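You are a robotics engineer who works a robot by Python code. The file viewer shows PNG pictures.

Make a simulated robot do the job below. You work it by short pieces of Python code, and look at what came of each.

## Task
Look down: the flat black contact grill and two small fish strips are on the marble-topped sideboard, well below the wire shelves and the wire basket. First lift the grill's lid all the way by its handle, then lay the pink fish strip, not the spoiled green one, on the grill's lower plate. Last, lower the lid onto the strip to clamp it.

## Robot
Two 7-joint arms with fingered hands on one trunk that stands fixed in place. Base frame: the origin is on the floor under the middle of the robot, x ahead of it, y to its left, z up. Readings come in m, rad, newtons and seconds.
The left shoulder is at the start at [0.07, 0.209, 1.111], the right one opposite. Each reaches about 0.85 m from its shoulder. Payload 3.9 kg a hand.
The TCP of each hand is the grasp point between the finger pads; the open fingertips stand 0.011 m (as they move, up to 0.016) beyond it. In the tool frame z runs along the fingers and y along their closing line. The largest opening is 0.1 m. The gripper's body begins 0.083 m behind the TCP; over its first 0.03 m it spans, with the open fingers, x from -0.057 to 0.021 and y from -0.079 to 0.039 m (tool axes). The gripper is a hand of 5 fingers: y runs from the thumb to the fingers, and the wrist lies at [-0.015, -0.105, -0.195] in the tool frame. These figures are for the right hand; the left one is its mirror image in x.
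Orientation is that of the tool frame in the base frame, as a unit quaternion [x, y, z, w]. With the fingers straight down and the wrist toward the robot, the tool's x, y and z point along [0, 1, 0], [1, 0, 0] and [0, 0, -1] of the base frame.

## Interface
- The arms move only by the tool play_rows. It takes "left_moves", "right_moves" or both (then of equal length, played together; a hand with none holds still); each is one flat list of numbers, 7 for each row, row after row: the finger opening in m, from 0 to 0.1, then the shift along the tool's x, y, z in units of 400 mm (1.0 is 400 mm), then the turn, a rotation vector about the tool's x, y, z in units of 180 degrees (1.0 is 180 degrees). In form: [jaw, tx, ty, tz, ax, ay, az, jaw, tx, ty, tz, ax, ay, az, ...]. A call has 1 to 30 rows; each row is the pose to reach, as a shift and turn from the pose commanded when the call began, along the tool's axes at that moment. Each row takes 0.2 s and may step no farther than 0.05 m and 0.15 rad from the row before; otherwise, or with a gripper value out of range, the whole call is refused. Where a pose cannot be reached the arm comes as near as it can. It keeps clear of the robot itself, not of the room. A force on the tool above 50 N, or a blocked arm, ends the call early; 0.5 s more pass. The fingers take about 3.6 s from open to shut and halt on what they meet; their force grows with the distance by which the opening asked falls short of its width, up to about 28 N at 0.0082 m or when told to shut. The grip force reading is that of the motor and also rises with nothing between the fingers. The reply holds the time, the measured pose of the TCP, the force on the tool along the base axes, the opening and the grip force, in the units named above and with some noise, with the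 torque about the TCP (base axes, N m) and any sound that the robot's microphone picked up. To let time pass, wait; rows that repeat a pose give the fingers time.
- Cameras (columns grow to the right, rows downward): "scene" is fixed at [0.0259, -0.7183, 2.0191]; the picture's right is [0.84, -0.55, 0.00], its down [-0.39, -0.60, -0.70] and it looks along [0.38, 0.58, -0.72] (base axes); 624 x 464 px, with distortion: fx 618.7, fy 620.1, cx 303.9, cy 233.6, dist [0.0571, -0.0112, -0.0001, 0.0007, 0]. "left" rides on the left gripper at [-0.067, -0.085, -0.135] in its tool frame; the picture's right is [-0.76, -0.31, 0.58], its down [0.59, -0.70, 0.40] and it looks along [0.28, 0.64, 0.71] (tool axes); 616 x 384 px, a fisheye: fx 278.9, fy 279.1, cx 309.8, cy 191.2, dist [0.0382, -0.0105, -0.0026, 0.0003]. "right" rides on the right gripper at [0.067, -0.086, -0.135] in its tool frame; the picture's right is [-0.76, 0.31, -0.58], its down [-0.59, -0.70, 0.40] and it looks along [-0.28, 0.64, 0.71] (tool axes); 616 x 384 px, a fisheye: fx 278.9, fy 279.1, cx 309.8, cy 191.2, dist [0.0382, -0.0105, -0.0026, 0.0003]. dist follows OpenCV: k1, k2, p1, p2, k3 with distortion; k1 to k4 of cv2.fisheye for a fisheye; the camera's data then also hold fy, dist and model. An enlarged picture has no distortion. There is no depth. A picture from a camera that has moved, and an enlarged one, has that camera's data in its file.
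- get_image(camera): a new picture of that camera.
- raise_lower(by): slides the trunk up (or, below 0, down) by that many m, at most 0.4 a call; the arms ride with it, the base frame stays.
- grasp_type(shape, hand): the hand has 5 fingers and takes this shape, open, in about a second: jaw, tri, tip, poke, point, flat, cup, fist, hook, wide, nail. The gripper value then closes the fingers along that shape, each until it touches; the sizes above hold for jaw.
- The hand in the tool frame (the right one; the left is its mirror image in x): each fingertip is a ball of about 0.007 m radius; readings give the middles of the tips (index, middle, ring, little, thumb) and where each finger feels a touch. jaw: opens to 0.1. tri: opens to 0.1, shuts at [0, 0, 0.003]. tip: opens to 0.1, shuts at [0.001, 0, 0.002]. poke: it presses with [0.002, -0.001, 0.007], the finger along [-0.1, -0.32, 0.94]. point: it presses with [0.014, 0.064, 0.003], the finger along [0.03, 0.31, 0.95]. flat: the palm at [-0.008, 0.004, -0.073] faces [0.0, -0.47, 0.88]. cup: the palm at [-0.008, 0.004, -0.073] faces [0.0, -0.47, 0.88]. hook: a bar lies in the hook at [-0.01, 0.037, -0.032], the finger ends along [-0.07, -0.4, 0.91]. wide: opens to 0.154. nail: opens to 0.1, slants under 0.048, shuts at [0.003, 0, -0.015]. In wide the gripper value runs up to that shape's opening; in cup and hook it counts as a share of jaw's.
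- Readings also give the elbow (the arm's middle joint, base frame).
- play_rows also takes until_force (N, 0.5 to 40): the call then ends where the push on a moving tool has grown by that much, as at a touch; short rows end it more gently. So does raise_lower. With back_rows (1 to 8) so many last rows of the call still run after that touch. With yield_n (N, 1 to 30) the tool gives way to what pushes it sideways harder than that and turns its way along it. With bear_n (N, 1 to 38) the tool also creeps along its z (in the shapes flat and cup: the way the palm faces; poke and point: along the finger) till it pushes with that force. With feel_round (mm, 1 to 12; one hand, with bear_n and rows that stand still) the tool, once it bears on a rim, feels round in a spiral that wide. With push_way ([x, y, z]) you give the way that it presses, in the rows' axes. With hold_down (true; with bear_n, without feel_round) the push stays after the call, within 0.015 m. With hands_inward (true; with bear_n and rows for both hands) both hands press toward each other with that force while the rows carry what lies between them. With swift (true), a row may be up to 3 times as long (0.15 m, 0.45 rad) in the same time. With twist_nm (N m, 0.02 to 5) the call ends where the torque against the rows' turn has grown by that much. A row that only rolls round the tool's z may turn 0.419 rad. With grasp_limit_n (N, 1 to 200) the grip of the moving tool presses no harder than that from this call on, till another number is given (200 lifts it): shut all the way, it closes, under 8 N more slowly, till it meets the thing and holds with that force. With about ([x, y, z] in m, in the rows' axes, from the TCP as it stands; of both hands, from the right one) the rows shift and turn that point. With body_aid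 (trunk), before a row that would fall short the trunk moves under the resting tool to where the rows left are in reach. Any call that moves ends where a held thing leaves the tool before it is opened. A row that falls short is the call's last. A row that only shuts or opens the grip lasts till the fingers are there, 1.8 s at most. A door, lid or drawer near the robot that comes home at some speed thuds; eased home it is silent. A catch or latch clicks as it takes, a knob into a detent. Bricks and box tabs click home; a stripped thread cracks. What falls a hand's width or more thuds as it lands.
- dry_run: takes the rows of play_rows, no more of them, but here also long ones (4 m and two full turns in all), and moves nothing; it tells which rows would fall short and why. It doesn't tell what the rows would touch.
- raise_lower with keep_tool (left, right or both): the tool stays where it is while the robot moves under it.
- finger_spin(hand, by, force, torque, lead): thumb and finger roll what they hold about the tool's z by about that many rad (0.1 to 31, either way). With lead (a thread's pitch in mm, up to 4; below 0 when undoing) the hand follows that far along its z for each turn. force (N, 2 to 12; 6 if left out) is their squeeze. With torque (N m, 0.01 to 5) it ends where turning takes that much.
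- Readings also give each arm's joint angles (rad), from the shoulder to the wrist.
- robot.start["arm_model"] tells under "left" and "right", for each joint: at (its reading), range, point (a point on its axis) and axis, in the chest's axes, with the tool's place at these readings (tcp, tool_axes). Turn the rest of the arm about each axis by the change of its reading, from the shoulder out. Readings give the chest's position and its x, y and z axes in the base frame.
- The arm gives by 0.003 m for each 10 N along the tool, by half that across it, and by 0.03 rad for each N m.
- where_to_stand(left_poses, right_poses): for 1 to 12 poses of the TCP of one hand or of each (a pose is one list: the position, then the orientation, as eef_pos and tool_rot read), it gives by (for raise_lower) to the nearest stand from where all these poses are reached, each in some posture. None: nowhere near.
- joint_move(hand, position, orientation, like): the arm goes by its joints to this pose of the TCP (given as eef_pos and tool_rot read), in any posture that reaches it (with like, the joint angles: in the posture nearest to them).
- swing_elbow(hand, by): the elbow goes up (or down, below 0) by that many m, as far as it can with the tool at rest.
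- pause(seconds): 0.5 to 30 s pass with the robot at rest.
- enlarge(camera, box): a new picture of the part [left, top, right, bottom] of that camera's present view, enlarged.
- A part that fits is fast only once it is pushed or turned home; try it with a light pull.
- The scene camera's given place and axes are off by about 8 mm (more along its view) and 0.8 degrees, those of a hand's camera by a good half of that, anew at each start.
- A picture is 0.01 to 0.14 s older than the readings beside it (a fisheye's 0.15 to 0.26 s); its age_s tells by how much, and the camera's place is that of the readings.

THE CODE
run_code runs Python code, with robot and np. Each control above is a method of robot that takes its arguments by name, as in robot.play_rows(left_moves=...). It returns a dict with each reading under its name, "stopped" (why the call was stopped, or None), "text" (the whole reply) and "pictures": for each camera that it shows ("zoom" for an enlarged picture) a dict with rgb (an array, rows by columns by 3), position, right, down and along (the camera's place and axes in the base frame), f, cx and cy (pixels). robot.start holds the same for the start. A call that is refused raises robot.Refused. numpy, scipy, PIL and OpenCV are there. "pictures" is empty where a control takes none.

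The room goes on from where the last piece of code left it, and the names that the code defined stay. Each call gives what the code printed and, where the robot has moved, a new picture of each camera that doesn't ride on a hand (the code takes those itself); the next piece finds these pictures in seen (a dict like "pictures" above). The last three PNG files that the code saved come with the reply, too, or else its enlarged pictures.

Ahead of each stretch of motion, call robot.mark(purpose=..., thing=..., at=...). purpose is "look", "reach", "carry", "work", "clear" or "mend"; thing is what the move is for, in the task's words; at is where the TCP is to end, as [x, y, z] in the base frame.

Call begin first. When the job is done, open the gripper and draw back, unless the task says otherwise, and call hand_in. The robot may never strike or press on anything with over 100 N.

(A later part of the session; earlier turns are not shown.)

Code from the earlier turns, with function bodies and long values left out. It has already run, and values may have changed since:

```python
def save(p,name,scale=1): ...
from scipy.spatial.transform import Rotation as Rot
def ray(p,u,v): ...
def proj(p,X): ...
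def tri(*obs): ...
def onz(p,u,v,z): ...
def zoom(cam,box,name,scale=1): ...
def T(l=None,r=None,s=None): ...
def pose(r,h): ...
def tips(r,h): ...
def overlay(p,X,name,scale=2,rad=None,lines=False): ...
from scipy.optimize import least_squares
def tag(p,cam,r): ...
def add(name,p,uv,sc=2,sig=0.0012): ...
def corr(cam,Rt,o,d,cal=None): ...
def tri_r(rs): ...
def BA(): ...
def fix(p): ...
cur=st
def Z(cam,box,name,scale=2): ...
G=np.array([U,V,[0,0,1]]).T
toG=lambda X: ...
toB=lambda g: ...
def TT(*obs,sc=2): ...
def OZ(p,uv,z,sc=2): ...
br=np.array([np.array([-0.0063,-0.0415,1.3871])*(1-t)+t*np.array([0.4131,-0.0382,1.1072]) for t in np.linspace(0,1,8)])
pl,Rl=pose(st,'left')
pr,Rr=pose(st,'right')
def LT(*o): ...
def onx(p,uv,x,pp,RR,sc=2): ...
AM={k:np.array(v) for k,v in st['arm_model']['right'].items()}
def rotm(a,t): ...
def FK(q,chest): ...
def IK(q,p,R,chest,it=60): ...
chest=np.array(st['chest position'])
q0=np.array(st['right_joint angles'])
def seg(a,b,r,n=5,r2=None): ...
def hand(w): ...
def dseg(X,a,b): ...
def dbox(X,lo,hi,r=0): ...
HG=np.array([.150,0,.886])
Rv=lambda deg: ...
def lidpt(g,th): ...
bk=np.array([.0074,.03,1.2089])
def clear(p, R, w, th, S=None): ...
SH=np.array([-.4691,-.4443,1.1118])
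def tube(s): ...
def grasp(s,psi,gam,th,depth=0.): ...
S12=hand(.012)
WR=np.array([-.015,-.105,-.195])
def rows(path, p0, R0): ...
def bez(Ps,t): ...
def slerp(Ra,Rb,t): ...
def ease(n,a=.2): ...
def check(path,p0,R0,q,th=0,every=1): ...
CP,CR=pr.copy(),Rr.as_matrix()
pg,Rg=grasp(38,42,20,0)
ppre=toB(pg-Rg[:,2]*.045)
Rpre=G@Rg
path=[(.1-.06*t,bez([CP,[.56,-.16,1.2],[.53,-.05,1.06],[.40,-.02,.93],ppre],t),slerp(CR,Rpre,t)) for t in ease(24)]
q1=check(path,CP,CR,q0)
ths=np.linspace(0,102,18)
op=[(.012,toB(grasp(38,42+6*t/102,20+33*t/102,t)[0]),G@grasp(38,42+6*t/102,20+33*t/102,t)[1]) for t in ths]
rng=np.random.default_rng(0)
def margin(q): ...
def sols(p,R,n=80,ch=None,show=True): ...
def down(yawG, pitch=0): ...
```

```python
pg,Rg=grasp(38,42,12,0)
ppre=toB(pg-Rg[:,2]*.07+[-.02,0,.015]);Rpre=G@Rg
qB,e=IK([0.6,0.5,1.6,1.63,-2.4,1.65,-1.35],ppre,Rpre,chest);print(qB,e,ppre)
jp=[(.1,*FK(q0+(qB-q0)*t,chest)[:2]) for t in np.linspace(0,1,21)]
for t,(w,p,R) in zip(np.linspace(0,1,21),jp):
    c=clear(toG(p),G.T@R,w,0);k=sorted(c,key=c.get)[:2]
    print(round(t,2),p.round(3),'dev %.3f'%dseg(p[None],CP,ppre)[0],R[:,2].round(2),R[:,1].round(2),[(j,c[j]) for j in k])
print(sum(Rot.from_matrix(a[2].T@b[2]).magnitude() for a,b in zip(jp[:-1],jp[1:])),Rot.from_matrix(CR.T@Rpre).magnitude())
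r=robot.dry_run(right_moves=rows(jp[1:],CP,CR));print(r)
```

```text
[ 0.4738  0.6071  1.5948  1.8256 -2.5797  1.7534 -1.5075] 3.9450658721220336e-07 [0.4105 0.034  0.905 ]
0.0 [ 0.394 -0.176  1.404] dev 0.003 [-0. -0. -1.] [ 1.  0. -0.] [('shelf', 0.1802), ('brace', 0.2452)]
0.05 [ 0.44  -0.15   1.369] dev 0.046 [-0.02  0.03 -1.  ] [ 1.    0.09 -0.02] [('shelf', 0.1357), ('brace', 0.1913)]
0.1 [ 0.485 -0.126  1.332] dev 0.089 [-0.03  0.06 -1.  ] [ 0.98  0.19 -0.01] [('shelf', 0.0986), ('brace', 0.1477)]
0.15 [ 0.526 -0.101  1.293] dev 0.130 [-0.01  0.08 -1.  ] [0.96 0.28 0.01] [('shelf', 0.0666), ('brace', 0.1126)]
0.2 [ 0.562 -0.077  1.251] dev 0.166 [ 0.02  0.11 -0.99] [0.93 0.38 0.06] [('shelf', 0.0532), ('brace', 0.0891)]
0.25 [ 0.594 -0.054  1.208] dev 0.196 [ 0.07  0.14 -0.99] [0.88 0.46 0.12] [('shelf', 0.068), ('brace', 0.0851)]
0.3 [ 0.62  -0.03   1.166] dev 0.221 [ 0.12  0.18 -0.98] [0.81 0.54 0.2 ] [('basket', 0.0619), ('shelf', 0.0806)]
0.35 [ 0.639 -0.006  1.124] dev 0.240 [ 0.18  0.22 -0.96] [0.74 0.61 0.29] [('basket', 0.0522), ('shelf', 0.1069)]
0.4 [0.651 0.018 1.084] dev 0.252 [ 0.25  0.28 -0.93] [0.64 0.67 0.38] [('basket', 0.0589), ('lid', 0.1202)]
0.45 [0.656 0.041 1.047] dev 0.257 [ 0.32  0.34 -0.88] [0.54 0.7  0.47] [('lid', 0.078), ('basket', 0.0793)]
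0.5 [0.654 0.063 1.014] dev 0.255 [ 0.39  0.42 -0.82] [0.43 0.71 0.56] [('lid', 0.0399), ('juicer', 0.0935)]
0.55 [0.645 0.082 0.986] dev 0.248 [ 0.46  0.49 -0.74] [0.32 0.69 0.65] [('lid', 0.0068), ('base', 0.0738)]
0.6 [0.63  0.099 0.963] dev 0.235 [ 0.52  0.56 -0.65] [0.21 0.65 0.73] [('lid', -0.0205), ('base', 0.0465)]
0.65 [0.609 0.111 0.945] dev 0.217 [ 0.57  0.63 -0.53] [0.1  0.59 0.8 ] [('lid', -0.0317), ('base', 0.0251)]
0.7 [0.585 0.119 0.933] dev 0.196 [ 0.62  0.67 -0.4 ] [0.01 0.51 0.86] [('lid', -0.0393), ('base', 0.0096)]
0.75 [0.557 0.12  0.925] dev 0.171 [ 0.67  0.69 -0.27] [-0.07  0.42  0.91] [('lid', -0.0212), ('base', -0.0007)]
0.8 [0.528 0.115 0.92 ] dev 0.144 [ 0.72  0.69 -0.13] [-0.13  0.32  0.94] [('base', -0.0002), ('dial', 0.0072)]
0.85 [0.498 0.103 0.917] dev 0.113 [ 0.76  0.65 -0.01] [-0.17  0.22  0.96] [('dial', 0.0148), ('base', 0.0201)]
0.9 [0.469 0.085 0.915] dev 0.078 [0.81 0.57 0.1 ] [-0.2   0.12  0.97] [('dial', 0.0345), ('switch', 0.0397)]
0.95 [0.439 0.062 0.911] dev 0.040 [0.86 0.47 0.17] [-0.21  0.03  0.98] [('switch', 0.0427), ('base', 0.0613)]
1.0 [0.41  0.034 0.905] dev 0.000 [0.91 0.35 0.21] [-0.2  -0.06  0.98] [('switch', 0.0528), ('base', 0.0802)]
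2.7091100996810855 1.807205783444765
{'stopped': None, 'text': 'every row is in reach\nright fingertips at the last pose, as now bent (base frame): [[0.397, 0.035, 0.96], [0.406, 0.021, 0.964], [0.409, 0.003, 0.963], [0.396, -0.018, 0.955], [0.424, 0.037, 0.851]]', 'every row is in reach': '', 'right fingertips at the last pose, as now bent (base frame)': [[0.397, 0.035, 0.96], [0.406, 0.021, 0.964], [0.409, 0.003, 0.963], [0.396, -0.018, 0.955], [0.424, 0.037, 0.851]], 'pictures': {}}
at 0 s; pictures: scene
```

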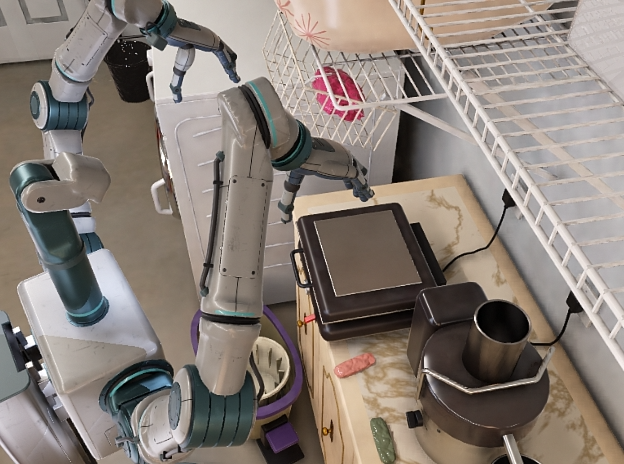

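```python
ppre=toB(pg-Rg[:,2]*.055+[-.012,0,.004])
qB,e=IK([0.75,0.6,1.3,1.8,-2.4,1.9,-1.6],ppre,Rpre,chest);print(qB,e,ppre)
S8=hand(.08)
def jq(x,t):
    return q0+(qB-q0)*t+np.sin(np.pi*t)*x[:7]+np.sin(2*np.pi*t)*x[7:]
ts=np.linspace(0,1,21)
def fast_clear(p,R,S):
    X=toG(p)+S[:,:3]@(G.T@R).T;r=S[:,3]
    return np.array([(d-r).min() for d in (dbox(X,[-.15,-.163,0],[.139,.163,.933]),dbox((X-bk)@Rv(24),[-.2,0,0],[0,.35,.1]),dbox(X,[.005,-.51,.6],[.225,-.2,1.17]),dbox(X,[-.11,-.085,1.385],[.41,.9,1.7]),dbox(X,[-.128,-.9,0],[.41,.365,.81]))])
def cost(x):
    Q=np.array([jq(x,t) for t in ts]);F=[FK(q,chest) for q in Q];r=[]
    for a,b in zip(F[:-1],F[1:]): r+=list((b[0]-a[0])/.05)+list(Rot.from_matrix(a[1].T@b[1]).as_rotvec()/.2)
    r+=list(np.diff(Q,axis=0).ravel()/.4)
    for t,q,f in zip(ts[1:-1],Q[1:-1],F[1:-1]):
        r+=list(np.maximum(0,min(.085,.03+.3*(1-t))-fast_clear(f[0],f[1],S8))/.01);r.append(max(0,q[3]-2.3)/.05);r.append(max(0,.27-f[2][5][0])/.02)
    return np.array(r)
s=least_squares(cost,np.zeros(14),max_nfev=30);xj=s.x
tt=np.linspace(0,1,201);FF=[FK(jq(xj,t),chest) for t in tt]
L=np.r_[0,np.cumsum([max(np.linalg.norm(b[0]-a[0])/.05,Rot.from_matrix(a[1].T@b[1]).magnitude()/.15,np.abs(jq(xj,t2)-jq(xj,t1)).max()/.25) for a,b,t1,t2 in zip(FF[:-1],FF[1:],tt[:-1],tt[1:])])];print(L[-1])
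tk=np.interp(ease(28,.12)*L[-1],L,tt)
path=[(.1-.062*t,*FK(jq(xj,t),chest)[:2]) for t in tk]
path=[(w,p,Rot.from_matrix(R).as_matrix()) for w,p,R in path]
check(path,CP,CR,q0)
print(np.array([jq(xj,t) for t in tk[9:21]]).round(2))
print(robot.dry_run(right_moves=rows(path,CP,CR))['text'])
```

```text
[ 0.7266  0.5549  1.3495  1.7498 -2.4957  1.9695 -1.6251] 2.940368169685807e-06 [0.4317 0.0364 0.8971]
19.34562818349354
0 [ 0.397 -0.171  1.398] st 0.006 0.027 [ 2.94  0.65  1.21  1.33 -0.22 -2.25  1.43] e0.000 sw0.53 elb [ 0.13 -0.36  1.35] [('shelf', 0.1739), ('brace', 0.2392)]
1 [ 0.403 -0.162  1.387] st 0.016 0.063 [ 2.9   0.7   1.25  1.38 -0.27 -2.17  1.39] e0.000 sw0.52 elb [ 0.13 -0.37  1.34] [('shelf', 0.1606), ('brace', 0.2273)]
2 [ 0.411 -0.147  1.371] st 0.023 0.097 [ 2.85  0.76  1.31  1.47 -0.35 -2.04  1.33] e0.000 sw0.50 elb [ 0.14 -0.39  1.33] [('shelf', 0.1417), ('brace', 0.2116)]
3 [ 0.421 -0.13   1.353] st 0.026 0.115 [ 2.77  0.83  1.37  1.57 -0.44 -1.88  1.24] e0.000 sw0.49 elb [ 0.15 -0.4   1.31] [('shelf', 0.1225), ('brace', 0.1959)]
4 [ 0.431 -0.114  1.334] st 0.027 0.115 [ 2.7   0.89  1.42  1.67 -0.54 -1.71  1.15] e0.000 sw0.46 elb [ 0.16 -0.41  1.29] [('shelf', 0.1069), ('brace', 0.1826)]
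5 [ 0.443 -0.097  1.314] st 0.029 0.115 [ 2.62  0.95  1.45  1.77 -0.65 -1.53  1.05] e0.000 sw0.44 elb [ 0.17 -0.43  1.28] [('shelf', 0.0957), ('brace', 0.169)]
6 [ 0.456 -0.081  1.292] st 0.030 0.112 [ 2.53  1.01  1.47  1.86 -0.76 -1.35  0.95] e0.000 sw0.42 elb [ 0.17 -0.44  1.26] [('shelf', 0.0859), ('brace', 0.1564)]
7 [ 0.469 -0.065  1.268] st 0.031 0.108 [ 2.44  1.05  1.48  1.94 -0.87 -1.16  0.84] e0.000 sw0.40 elb [ 0.18 -0.44  1.24] [('shelf', 0.0833), ('brace', 0.1494)]
8 [ 0.479 -0.049  1.243] st 0.032 0.106 [ 2.35  1.09  1.49  2.01 -0.98 -0.97  0.74] e0.000 sw0.39 elb [ 0.19 -0.45  1.22] [('shelf', 0.0904), ('basket', 0.1331)]
9 [ 0.487 -0.034  1.216] st 0.032 0.105 [ 2.26  1.11  1.48  2.08 -1.09 -0.79  0.63] e0.000 sw0.37 elb [ 0.19 -0.45  1.21] [('shelf', 0.1035), ('basket', 0.1202)]
10 [ 0.49  -0.019  1.188] st 0.032 0.104 [ 2.16  1.14  1.46  2.14 -1.2  -0.6   0.52] e0.000 sw0.36 elb [ 0.19 -0.46  1.19] [('basket', 0.1157), ('shelf', 0.1225)]
11 [ 0.49  -0.004  1.161] st 0.031 0.104 [ 2.06  1.15  1.44  2.19 -1.32 -0.41  0.41] e0.000 sw0.34 elb [ 0.2  -0.46  1.18] [('basket', 0.1204), ('shelf', 0.1467)]
12 [0.485 0.009 1.134] st 0.030 0.104 [ 1.97  1.17  1.41  2.23 -1.44 -0.23  0.31] e0.000 sw0.33 elb [ 0.2  -0.46  1.16] [('basket', 0.1292), ('lid', 0.1658)]
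13 [0.477 0.021 1.11 ] st 0.029 0.103 [ 1.86  1.17  1.39  2.26 -1.64 -0.04  0.28] e0.000 sw0.32 elb [ 0.2  -0.46  1.15] [('lid', 0.1432), ('basket', 0.1433)]
14 [0.466 0.031 1.088] st 0.027 0.102 [ 1.56  1.18  1.57  2.29 -1.64  0.06  0.04] e0.000 sw0.32 elb [ 0.21 -0.46  1.11] [('lid', 0.1258), ('basket', 0.1606)]
15 [0.453 0.039 1.068] st 0.025 0.101 [ 1.46  1.17  1.54  2.31 -1.77  0.25 -0.06] e0.000 sw0.31 elb [ 0.21 -0.46  1.1 ] [('lid', 0.1142), ('juicer', 0.1654)]
16 [0.44  0.044 1.05 ] st 0.023 0.101 [ 1.36  1.16  1.51  2.31 -1.88  0.43 -0.18] e0.000 sw0.31 elb [ 0.21 -0.46  1.08] [('lid', 0.1075), ('base', 0.1608)]
17 [0.427 0.046 1.033] st 0.021 0.102 [ 1.25  1.14  1.49  2.31 -1.99  0.61 -0.31] e0.000 sw0.31 elb [ 0.21 -0.46  1.06] [('lid', 0.1039), ('base', 0.1512)]
18 [0.417 0.046 1.017] st 0.019 0.106 [ 1.14  1.1   1.47  2.28 -2.1   0.79 -0.45] e0.000 sw0.32 elb [ 0.21 -0.45  1.04] [('lid', 0.1021), ('base', 0.1385)]
19 [0.409 0.045 1.001] st 0.018 0.112 [ 1.03  1.05  1.46  2.24 -2.2   0.97 -0.61] e0.000 sw0.33 elb [ 0.21 -0.44  1.02] [('lid', 0.1013), ('table', 0.1266)]
20 [0.406 0.043 0.984] st 0.017 0.115 [ 0.92  0.99  1.46  2.18 -2.28  1.13 -0.76] e0.000 sw0.34 elb [ 0.21 -0.43  1.  ] [('lid', 0.0992), ('table', 0.1171)]
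21 [0.407 0.042 0.968] st 0.016 0.115 [ 0.83  0.92  1.48  2.11 -2.36  1.27 -0.9 ] e0.000 sw0.36 elb [ 0.21 -0.42  0.98] [('lid', 0.0945), ('switch', 0.1071)]
22 [0.411 0.042 0.953] st 0.016 0.115 [ 0.74  0.84  1.51  2.03 -2.42  1.39 -1.03] e0.000 sw0.38 elb [ 0.21 -0.4   0.95] [('lid', 0.0872), ('switch', 0.0938)]
23 [0.417 0.041 0.938] st 0.016 0.115 [ 0.66  0.77  1.54  1.95 -2.47  1.5  -1.15] e0.000 sw0.40 elb [ 0.21 -0.39  0.93] [('lid', 0.0759), ('switch', 0.0804)]
24 [0.423 0.04  0.923] st 0.016 0.115 [ 0.58  0.69  1.58  1.87 -2.51  1.59 -1.27] e0.000 sw0.42 elb [ 0.2  -0.37  0.91] [('lid', 0.0663), ('switch', 0.0675)]
25 [0.428 0.039 0.91 ] st 0.014 0.097 [ 0.52  0.63  1.61  1.81 -2.54  1.66 -1.36] e0.000 sw0.43 elb [ 0.2  -0.35  0.89] [('switch', 0.0573), ('lid', 0.0603)]
26 [0.431 0.037 0.901] st 0.009 0.063 [ 0.48  0.59  1.64  1.77 -2.56  1.7  -1.41] e0.000 sw0.44 elb [ 0.19 -0.34  0.89] [('switch', 0.0505), ('lid', 0.057)]
27 [0.432 0.036 0.897] st 0.004 0.029 [ 0.46  0.57  1.65  1.75 -2.57  1.72 -1.43] e0.000 sw0.45 elb [ 0.19 -0.34  0.88] [('switch', 0.0474), ('lid', 0.0557)]
[[ 2.39  1.11  1.34  2.08 -1.05 -0.73  0.59]
 [ 2.31  1.13  1.31  2.14 -1.16 -0.54  0.48]
 [ 2.22  1.14  1.27  2.19 -1.26 -0.35  0.36]
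 [ 2.14  1.15  1.23  2.23 -1.37 -0.15  0.24]
 [ 2.05  1.15  1.2   2.26 -1.48  0.04  0.12]
 [ 1.96  1.14  1.16  2.29 -1.58  0.23 -0.01]
 [ 1.86  1.13  1.13  2.31 -1.69  0.42 -0.14]
 [ 1.76  1.11  1.1   2.31 -1.79  0.61 -0.27]
 [ 1.65  1.08  1.07  2.31 -1.9   0.8  -0.42]
 [ 1.54  1.04  1.06  2.28 -2.    0.99 -0.57]
 [ 1.41  0.99  1.06  2.24 -2.1   1.18 -0.74]
 [ 1.29  0.93  1.08  2.18 -2.19  1.36 -0.9 ]]
every row is in reach
right fingertips at the last pose, as now bent (base frame): [[0.418, 0.038, 0.952], [0.427, 0.023, 0.956], [0.43, 0.006, 0.955], [0.417, -0.015, 0.947], [0.445, 0.04, 0.843]]
at 0 s; pictures: scene
```

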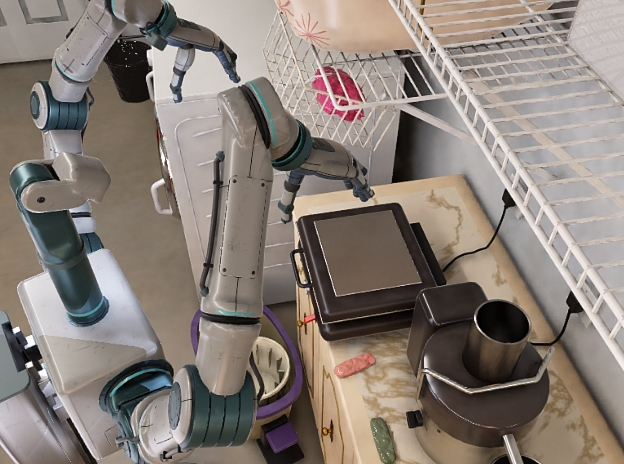

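```python
ths=np.linspace(0,104,14)
op=[(.012,toB(grasp(38,42+6*t/102,12+41*t/102,t)[0]),G@grasp(38,42+6*t/102,12+41*t/102,t)[1]) for t in ths]
check(op,ppre,Rpre,qB,ths)
print(robot.dry_run(right_moves=rows(path[1::2]+op,CP,CR))['text'])
sa=Z('scene',[320,338,390,392],'sa.png');sb=Z('left',[498,160,550,212],'sb.png');sc_=Z('right',[153,230,205,282],'sc.png')
```

```text
0 [0.493 0.051 0.904] st 0.064 0.000 [ 0.83  0.46  1.36  1.6  -2.35  1.92 -1.51] e0.000 sw0.48 elb [ 0.27 -0.31  0.93] [('lid', 0.0014), ('base', 0.0289)]
1 [0.498 0.049 0.948] st 0.044 0.100 [ 0.89  0.52  1.39  1.77 -2.2   1.86 -1.52] e0.000 sw0.44 elb [ 0.27 -0.32  0.94] [('lid', 0.002), ('base', 0.0582)]
2 [0.509 0.045 0.991] st 0.044 0.100 [ 0.95  0.55  1.44  1.9  -2.03  1.81 -1.54] e0.000 sw0.41 elb [ 0.28 -0.33  0.96] [('lid', 0.0025), ('switch', 0.0763)]
3 [0.526 0.039 1.032] st 0.044 0.099 [ 1.02  0.58  1.5   2.   -1.84  1.78 -1.55] e0.000 sw0.39 elb [ 0.29 -0.34  0.98] [('lid', 0.0031), ('switch', 0.0994)]
4 [0.547 0.031 1.07 ] st 0.044 0.099 [ 1.09  0.59  1.57  2.05 -1.64  1.75 -1.55] e0.000 sw0.38 elb [ 0.3  -0.34  0.99] [('lid', 0.0037), ('base', 0.1209)]
5 [0.573 0.021 1.104] st 0.044 0.099 [ 1.16  0.59  1.65  2.05 -1.44  1.72 -1.55] e0.000 sw0.38 elb [ 0.31 -0.34  1.01] [('lid', 0.0039), ('basket', 0.1341)]
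6 [0.604 0.009 1.134] st 0.044 0.098 [ 1.23  0.59  1.73  2.02 -1.23  1.68 -1.54] e0.000 sw0.38 elb [ 0.31 -0.34  1.03] [('lid', 0.004), ('basket', 0.1026)]
7 [ 0.638 -0.004  1.159] st 0.044 0.098 [ 1.29  0.57  1.8   1.95 -1.04  1.63 -1.52] e0.000 sw0.40 elb [ 0.32 -0.34  1.05] [('lid', 0.0041), ('basket', 0.0807)]
8 [ 0.675 -0.018  1.179] st 0.044 0.098 [ 1.35  0.54  1.86  1.83 -0.86  1.56 -1.52] e0.000 sw0.43 elb [ 0.33 -0.33  1.06] [('lid', 0.0042), ('basket', 0.0781)]
9 [ 0.714 -0.034  1.193] st 0.044 0.097 [ 1.39  0.49  1.92  1.69 -0.71  1.48 -1.52] e0.000 sw0.46 elb [ 0.33 -0.32  1.07] [('lid', 0.0042), ('basket', 0.0661)]
10 [ 0.755 -0.049  1.201] st 0.044 0.097 [ 1.43  0.43  1.96  1.51 -0.57  1.4  -1.53] e0.000 sw0.50 elb [ 0.34 -0.3   1.09] [('lid', 0.0043), ('basket', 0.0474)]
11 [ 0.796 -0.065  1.203] st 0.044 0.097 [ 1.47  0.34  2.    1.28 -0.44  1.31 -1.55] e0.000 sw0.54 elb [ 0.35 -0.28  1.1 ] [('lid', 0.0044), ('brace', 0.0335)]
12 [ 0.837 -0.081  1.199] st 0.044 0.096 [ 1.53  0.23  2.05  1.   -0.33  1.19 -1.58] e0.000 sw0.58 elb [ 0.36 -0.25  1.11] [('lid', 0.0044), ('brace', 0.0137)]
13 [ 0.877 -0.096  1.189] st 0.044 0.096 [ 1.62  0.03  2.11  0.54 -0.21  0.98 -1.61] e0.000 sw0.62 elb [ 0.36 -0.19  1.14] [('brace', 0.0013), ('lid', 0.0044)]
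every row is in reach
right fingertips at the last pose, as now bent (base frame): [[0.906, -0.134, 1.221], [0.905, -0.145, 1.208], [0.897, -0.157, 1.198], [0.874, -0.169, 1.197], [0.85, -0.055, 1.161]]
sa.png (458, 624, 3)
sb.png (616, 616, 3)
sc.png (616, 616, 3)
at 0 s; pictures: scene, sa.png, sb.png, sc.png
```

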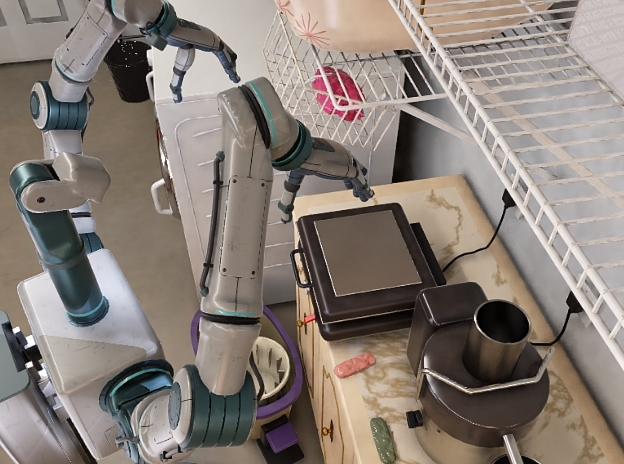

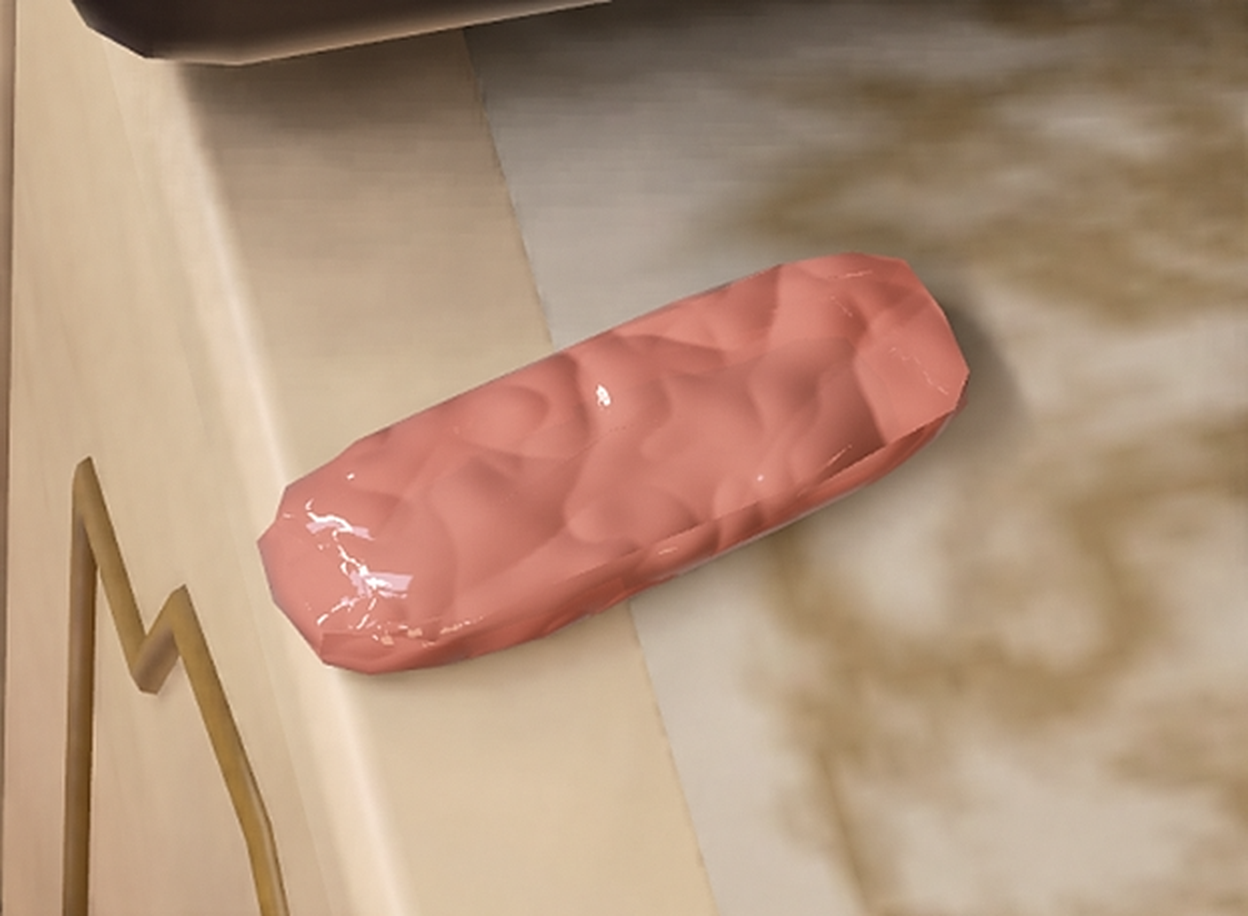

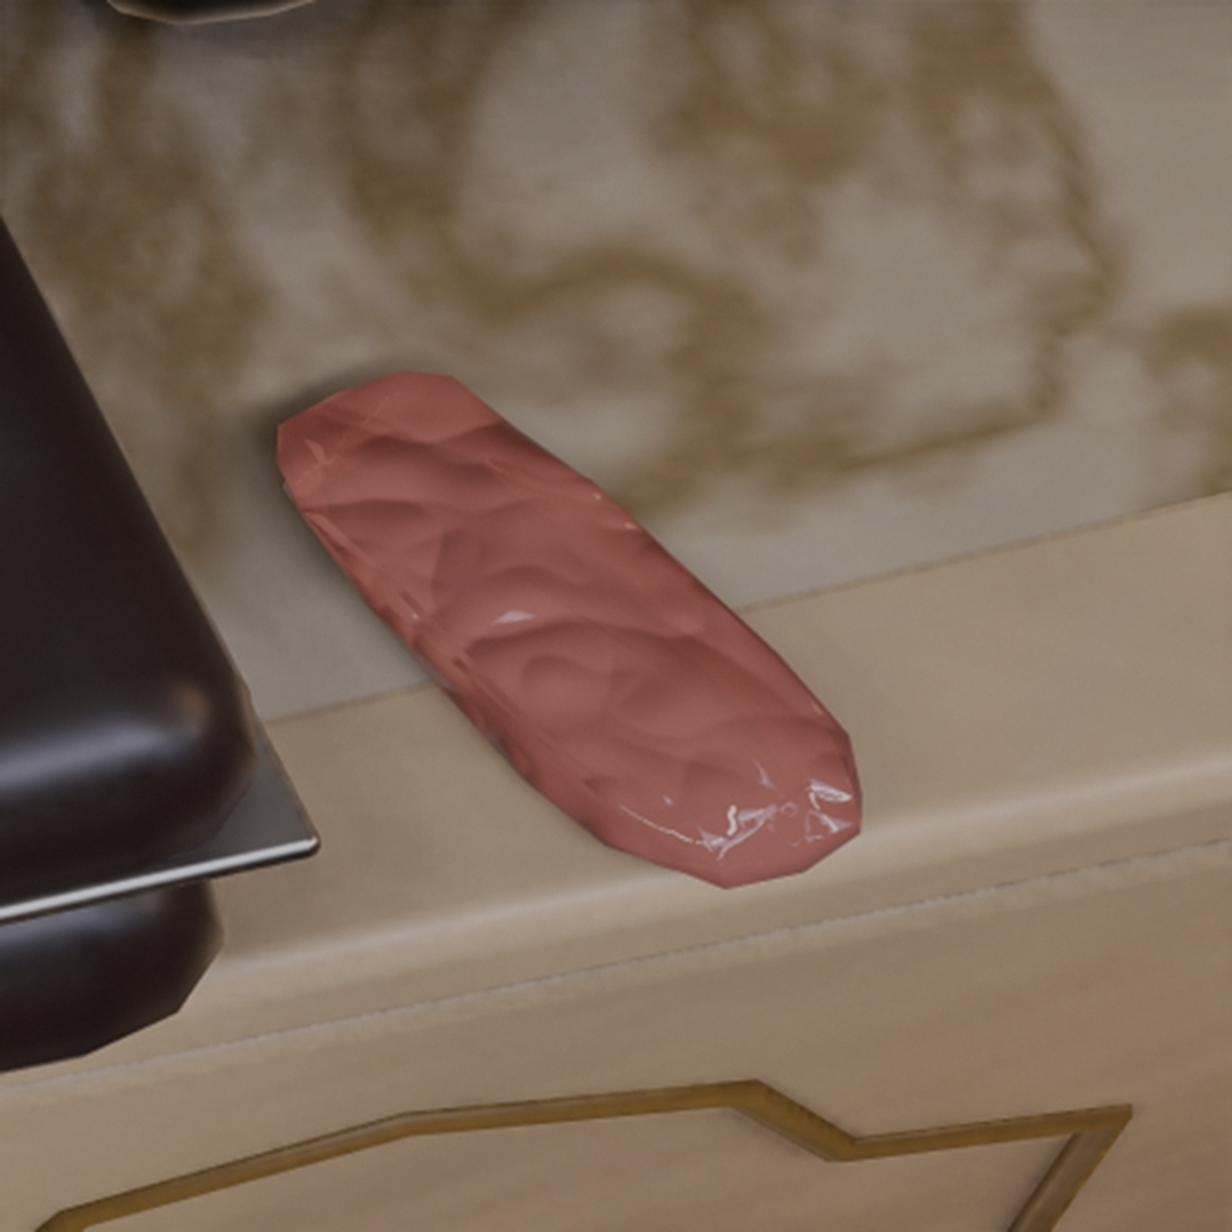

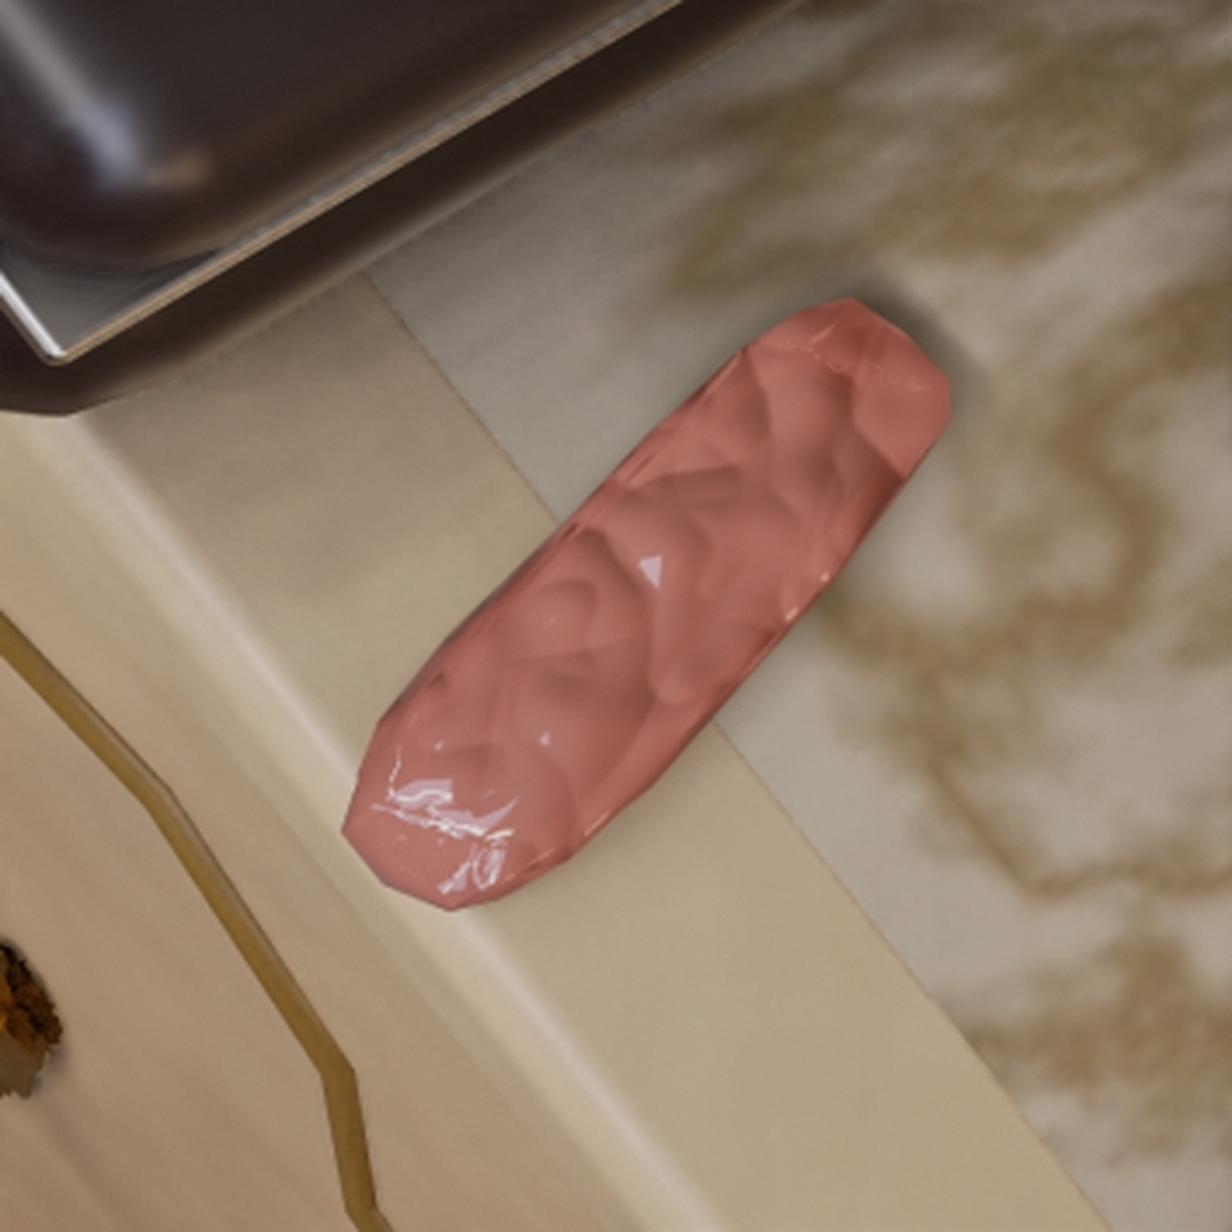

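```python
CMD={'right':(CP,CR),'left':(pl.copy(),Rl.as_matrix())}
def play(h,path,**kw):
    global cur
    r=robot.play_rows(**{h+'_moves':rows(path,*CMD[h])},**kw);cur=r
    p,R=pose(r,h)
    if r['stopped']: CMD[h]=(p,R.as_matrix())
    else: CMD[h]=(path[-1][1].copy(),path[-1][2].copy())
    print('\n'.join(l for l in r['text'].split('\n') if not l.startswith('left' if h=='right' else 'right')))
    print('err(G)',G.T@(p-path[-1][1]),G.T@Rot.from_matrix(R.as_matrix()@path[-1][2].T).as_rotvec(),'posG',toG(p),'F(G)',G.T@np.array(r[h+'_ft_force']))
    return r
robot.mark(purpose='reach',thing="the grill lid's handle",at=[float(x) for x in toB(pg)])
r=play('right',path)
r1=tag(robot.get_image(camera='right')['pictures']['right'],'right',cur)
hb=np.array([[-.139,.0556,.9045],[-.156,.0556,.9045],[-.170,.0416,.9045],[-.170,0,.9045],tube(0)[0],tube(38)[0],tube(90)[0],[-.139,-.0556,.9045]])
overlay(fix(r1),np.r_[toB(hb),tips(cur,'right')],'r1.png',rad=.006)
za1=Z('right',[170,130,370,310],'za1.png');overlay(fix(za1),np.r_[toB(hb),tips(cur,'right')],'za1.png',rad=.006)
zb1=Z('left',[410,195,510,295],'zb1.png');overlay(fix(zb1),np.r_[toB(hb),tips(cur,'right')],'zb1.png',rad=.006)
```

```text
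clock: 6.1
right_eef_pos: [0.431, 0.0365, 0.9]
right_tool_rot: [0.352, 0.523, 0.636, 0.444]
right_ft_force: [0.0, -0.2, 0.1]
right_ft_torque: [-0.02, 0.03, 0.04]
right_gripper_width: 0.0368
right_gripper_force: 0.0
right_shape: jaw
right_fingertips: [[0.0059, 0.026, 0.0044], [-0.0116, 0.0263, 0.0044], [-0.0271, 0.0266, 0.0002], [-0.0432, 0.0285, -0.0119], [-0.0003, -0.0269, 0.0025]]
right_joint angles: [0.188, 0.52, 1.962, 1.768, -2.702, 1.477, -1.225]
right_elbow: [0.128, -0.3292, 0.8535]
right joints allow a turn about the tool's z of: [6.283, -2.618]
trunk travel left (down, up): [-0.753, 0.087]
chest position: [-0.0004, 0.0008, 1.1115]
chest axes: [[1.0, 0.0, 0.0], [0.0, 1.0, 0.0], [0.0, 0.0, 1.0]]
err(G) [-0.0006 -0.0002  0.0029] [-0.0037  0.0008  0.0011] posG [-0.2196 -0.0864  0.9   ] F(G) [ 0.0718 -0.1867  0.1   ]
za1.png (616, 616, 3)
zb1.png (616, 616, 3)
at 6 s; pictures: scene, r1.png, za1.png, zb1.png
```

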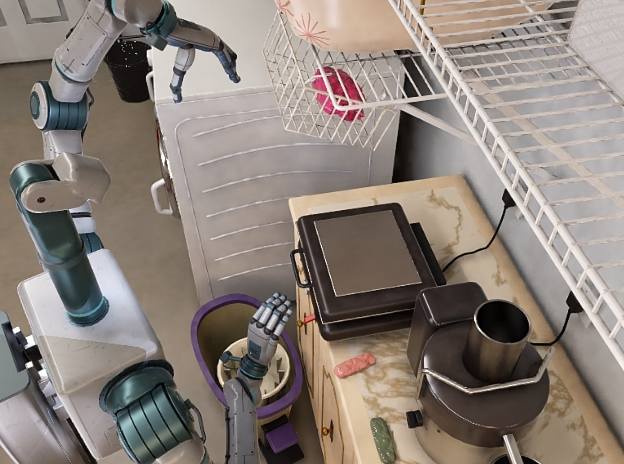

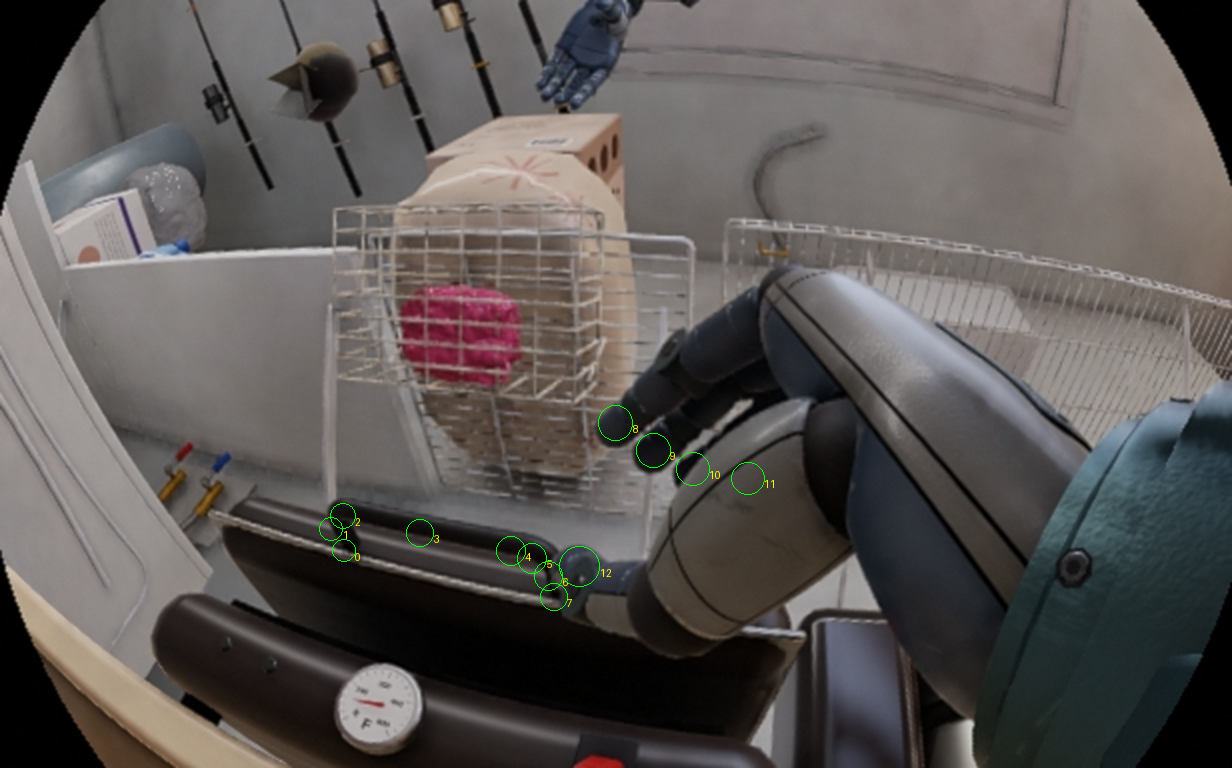

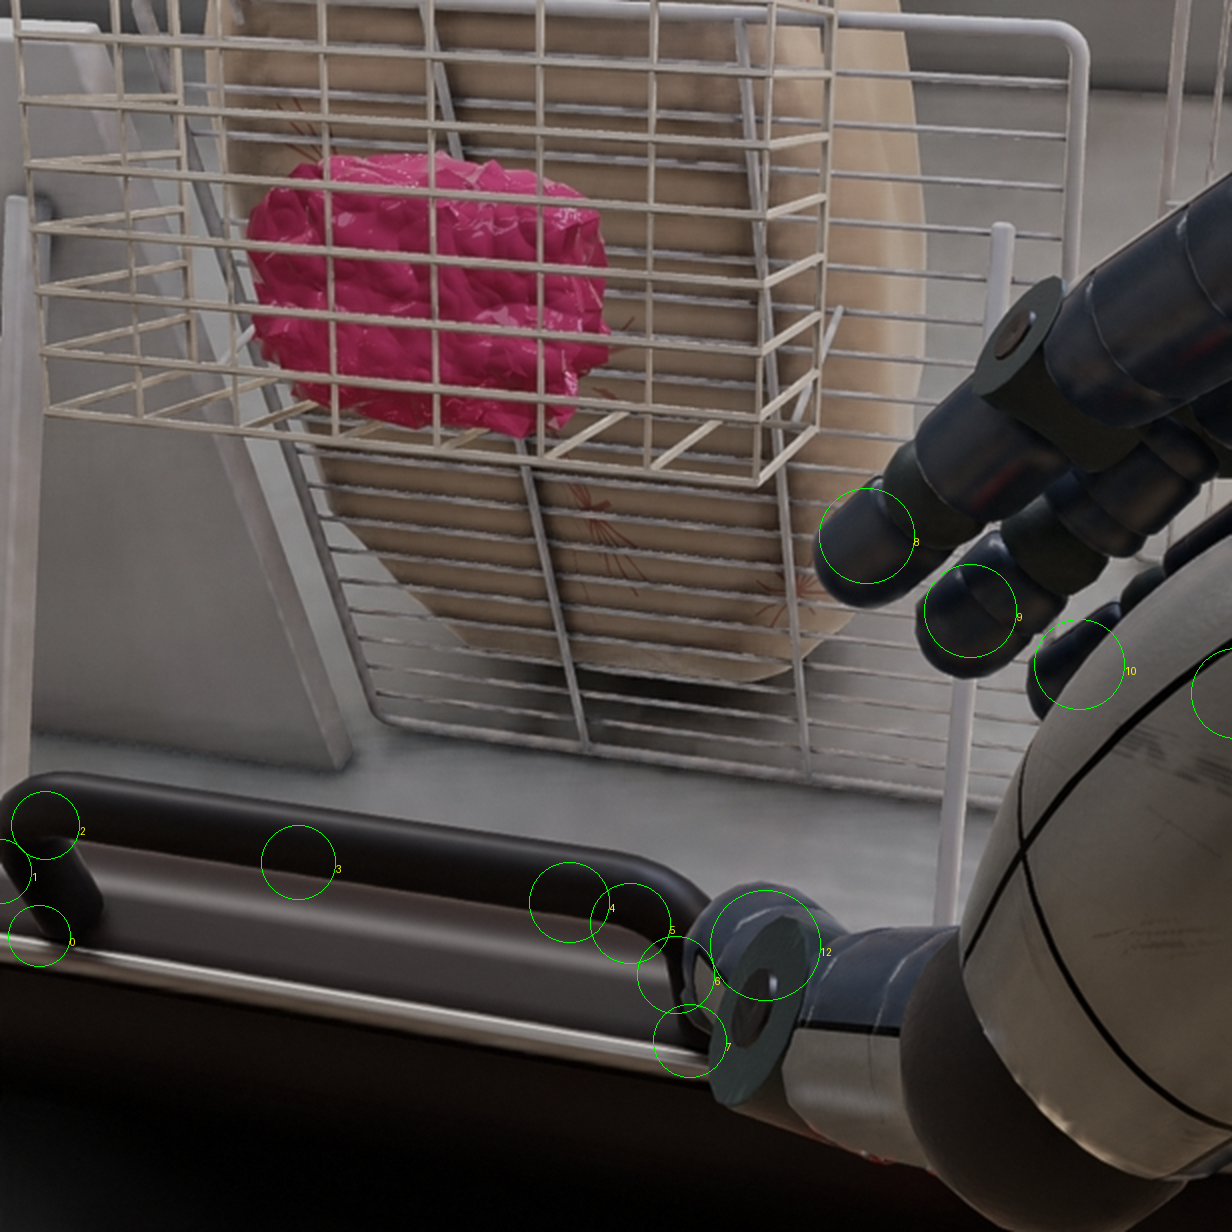

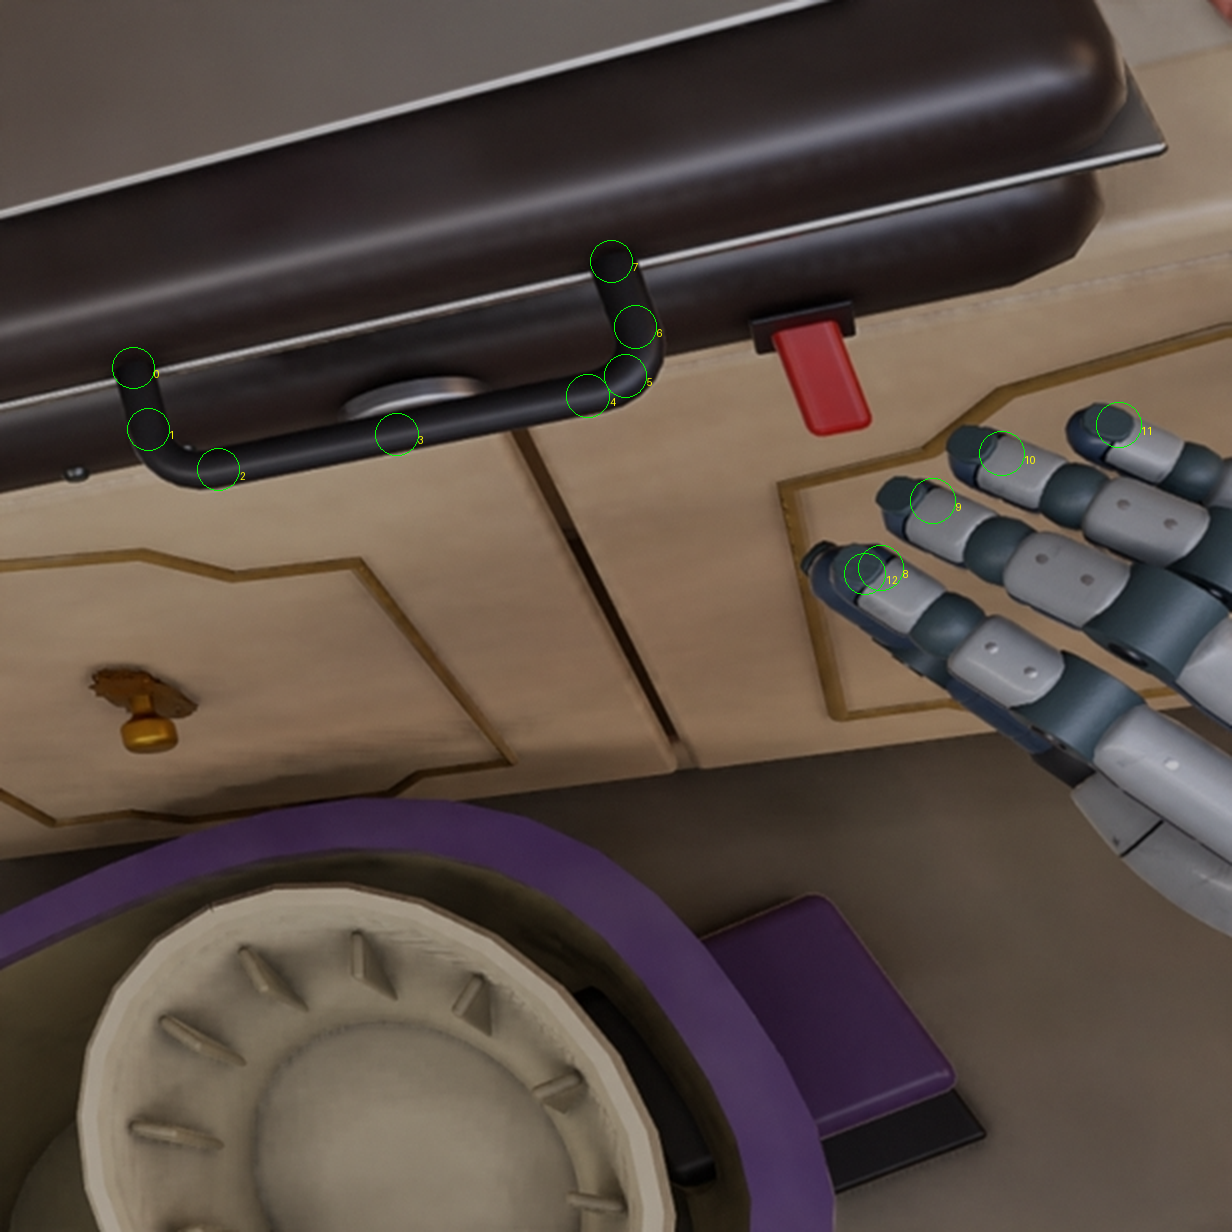

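```python
zc1=Z('right',[85,225,225,384],'zc1.png');zd1=Z('right',[340,270,450,384],'zd1.png')
ze1=Z('scene',[245,240,335,335],'ze1.png');print(overlay(fix(ze1),tips(cur,'right'),'ze1.png',rad=.007))
```

```text
zc1.png (616, 616, 3)
zd1.png (616, 616, 3)
ze1.png (458, 624, 3)
[[506.9 520.8]
 [565.9 554.9]
 [607.9 599.2]
 [630.8 668.3]
 [562.1 646.5]]
at 6 s; pictures: zc1.png, zd1.png, ze1.png
```

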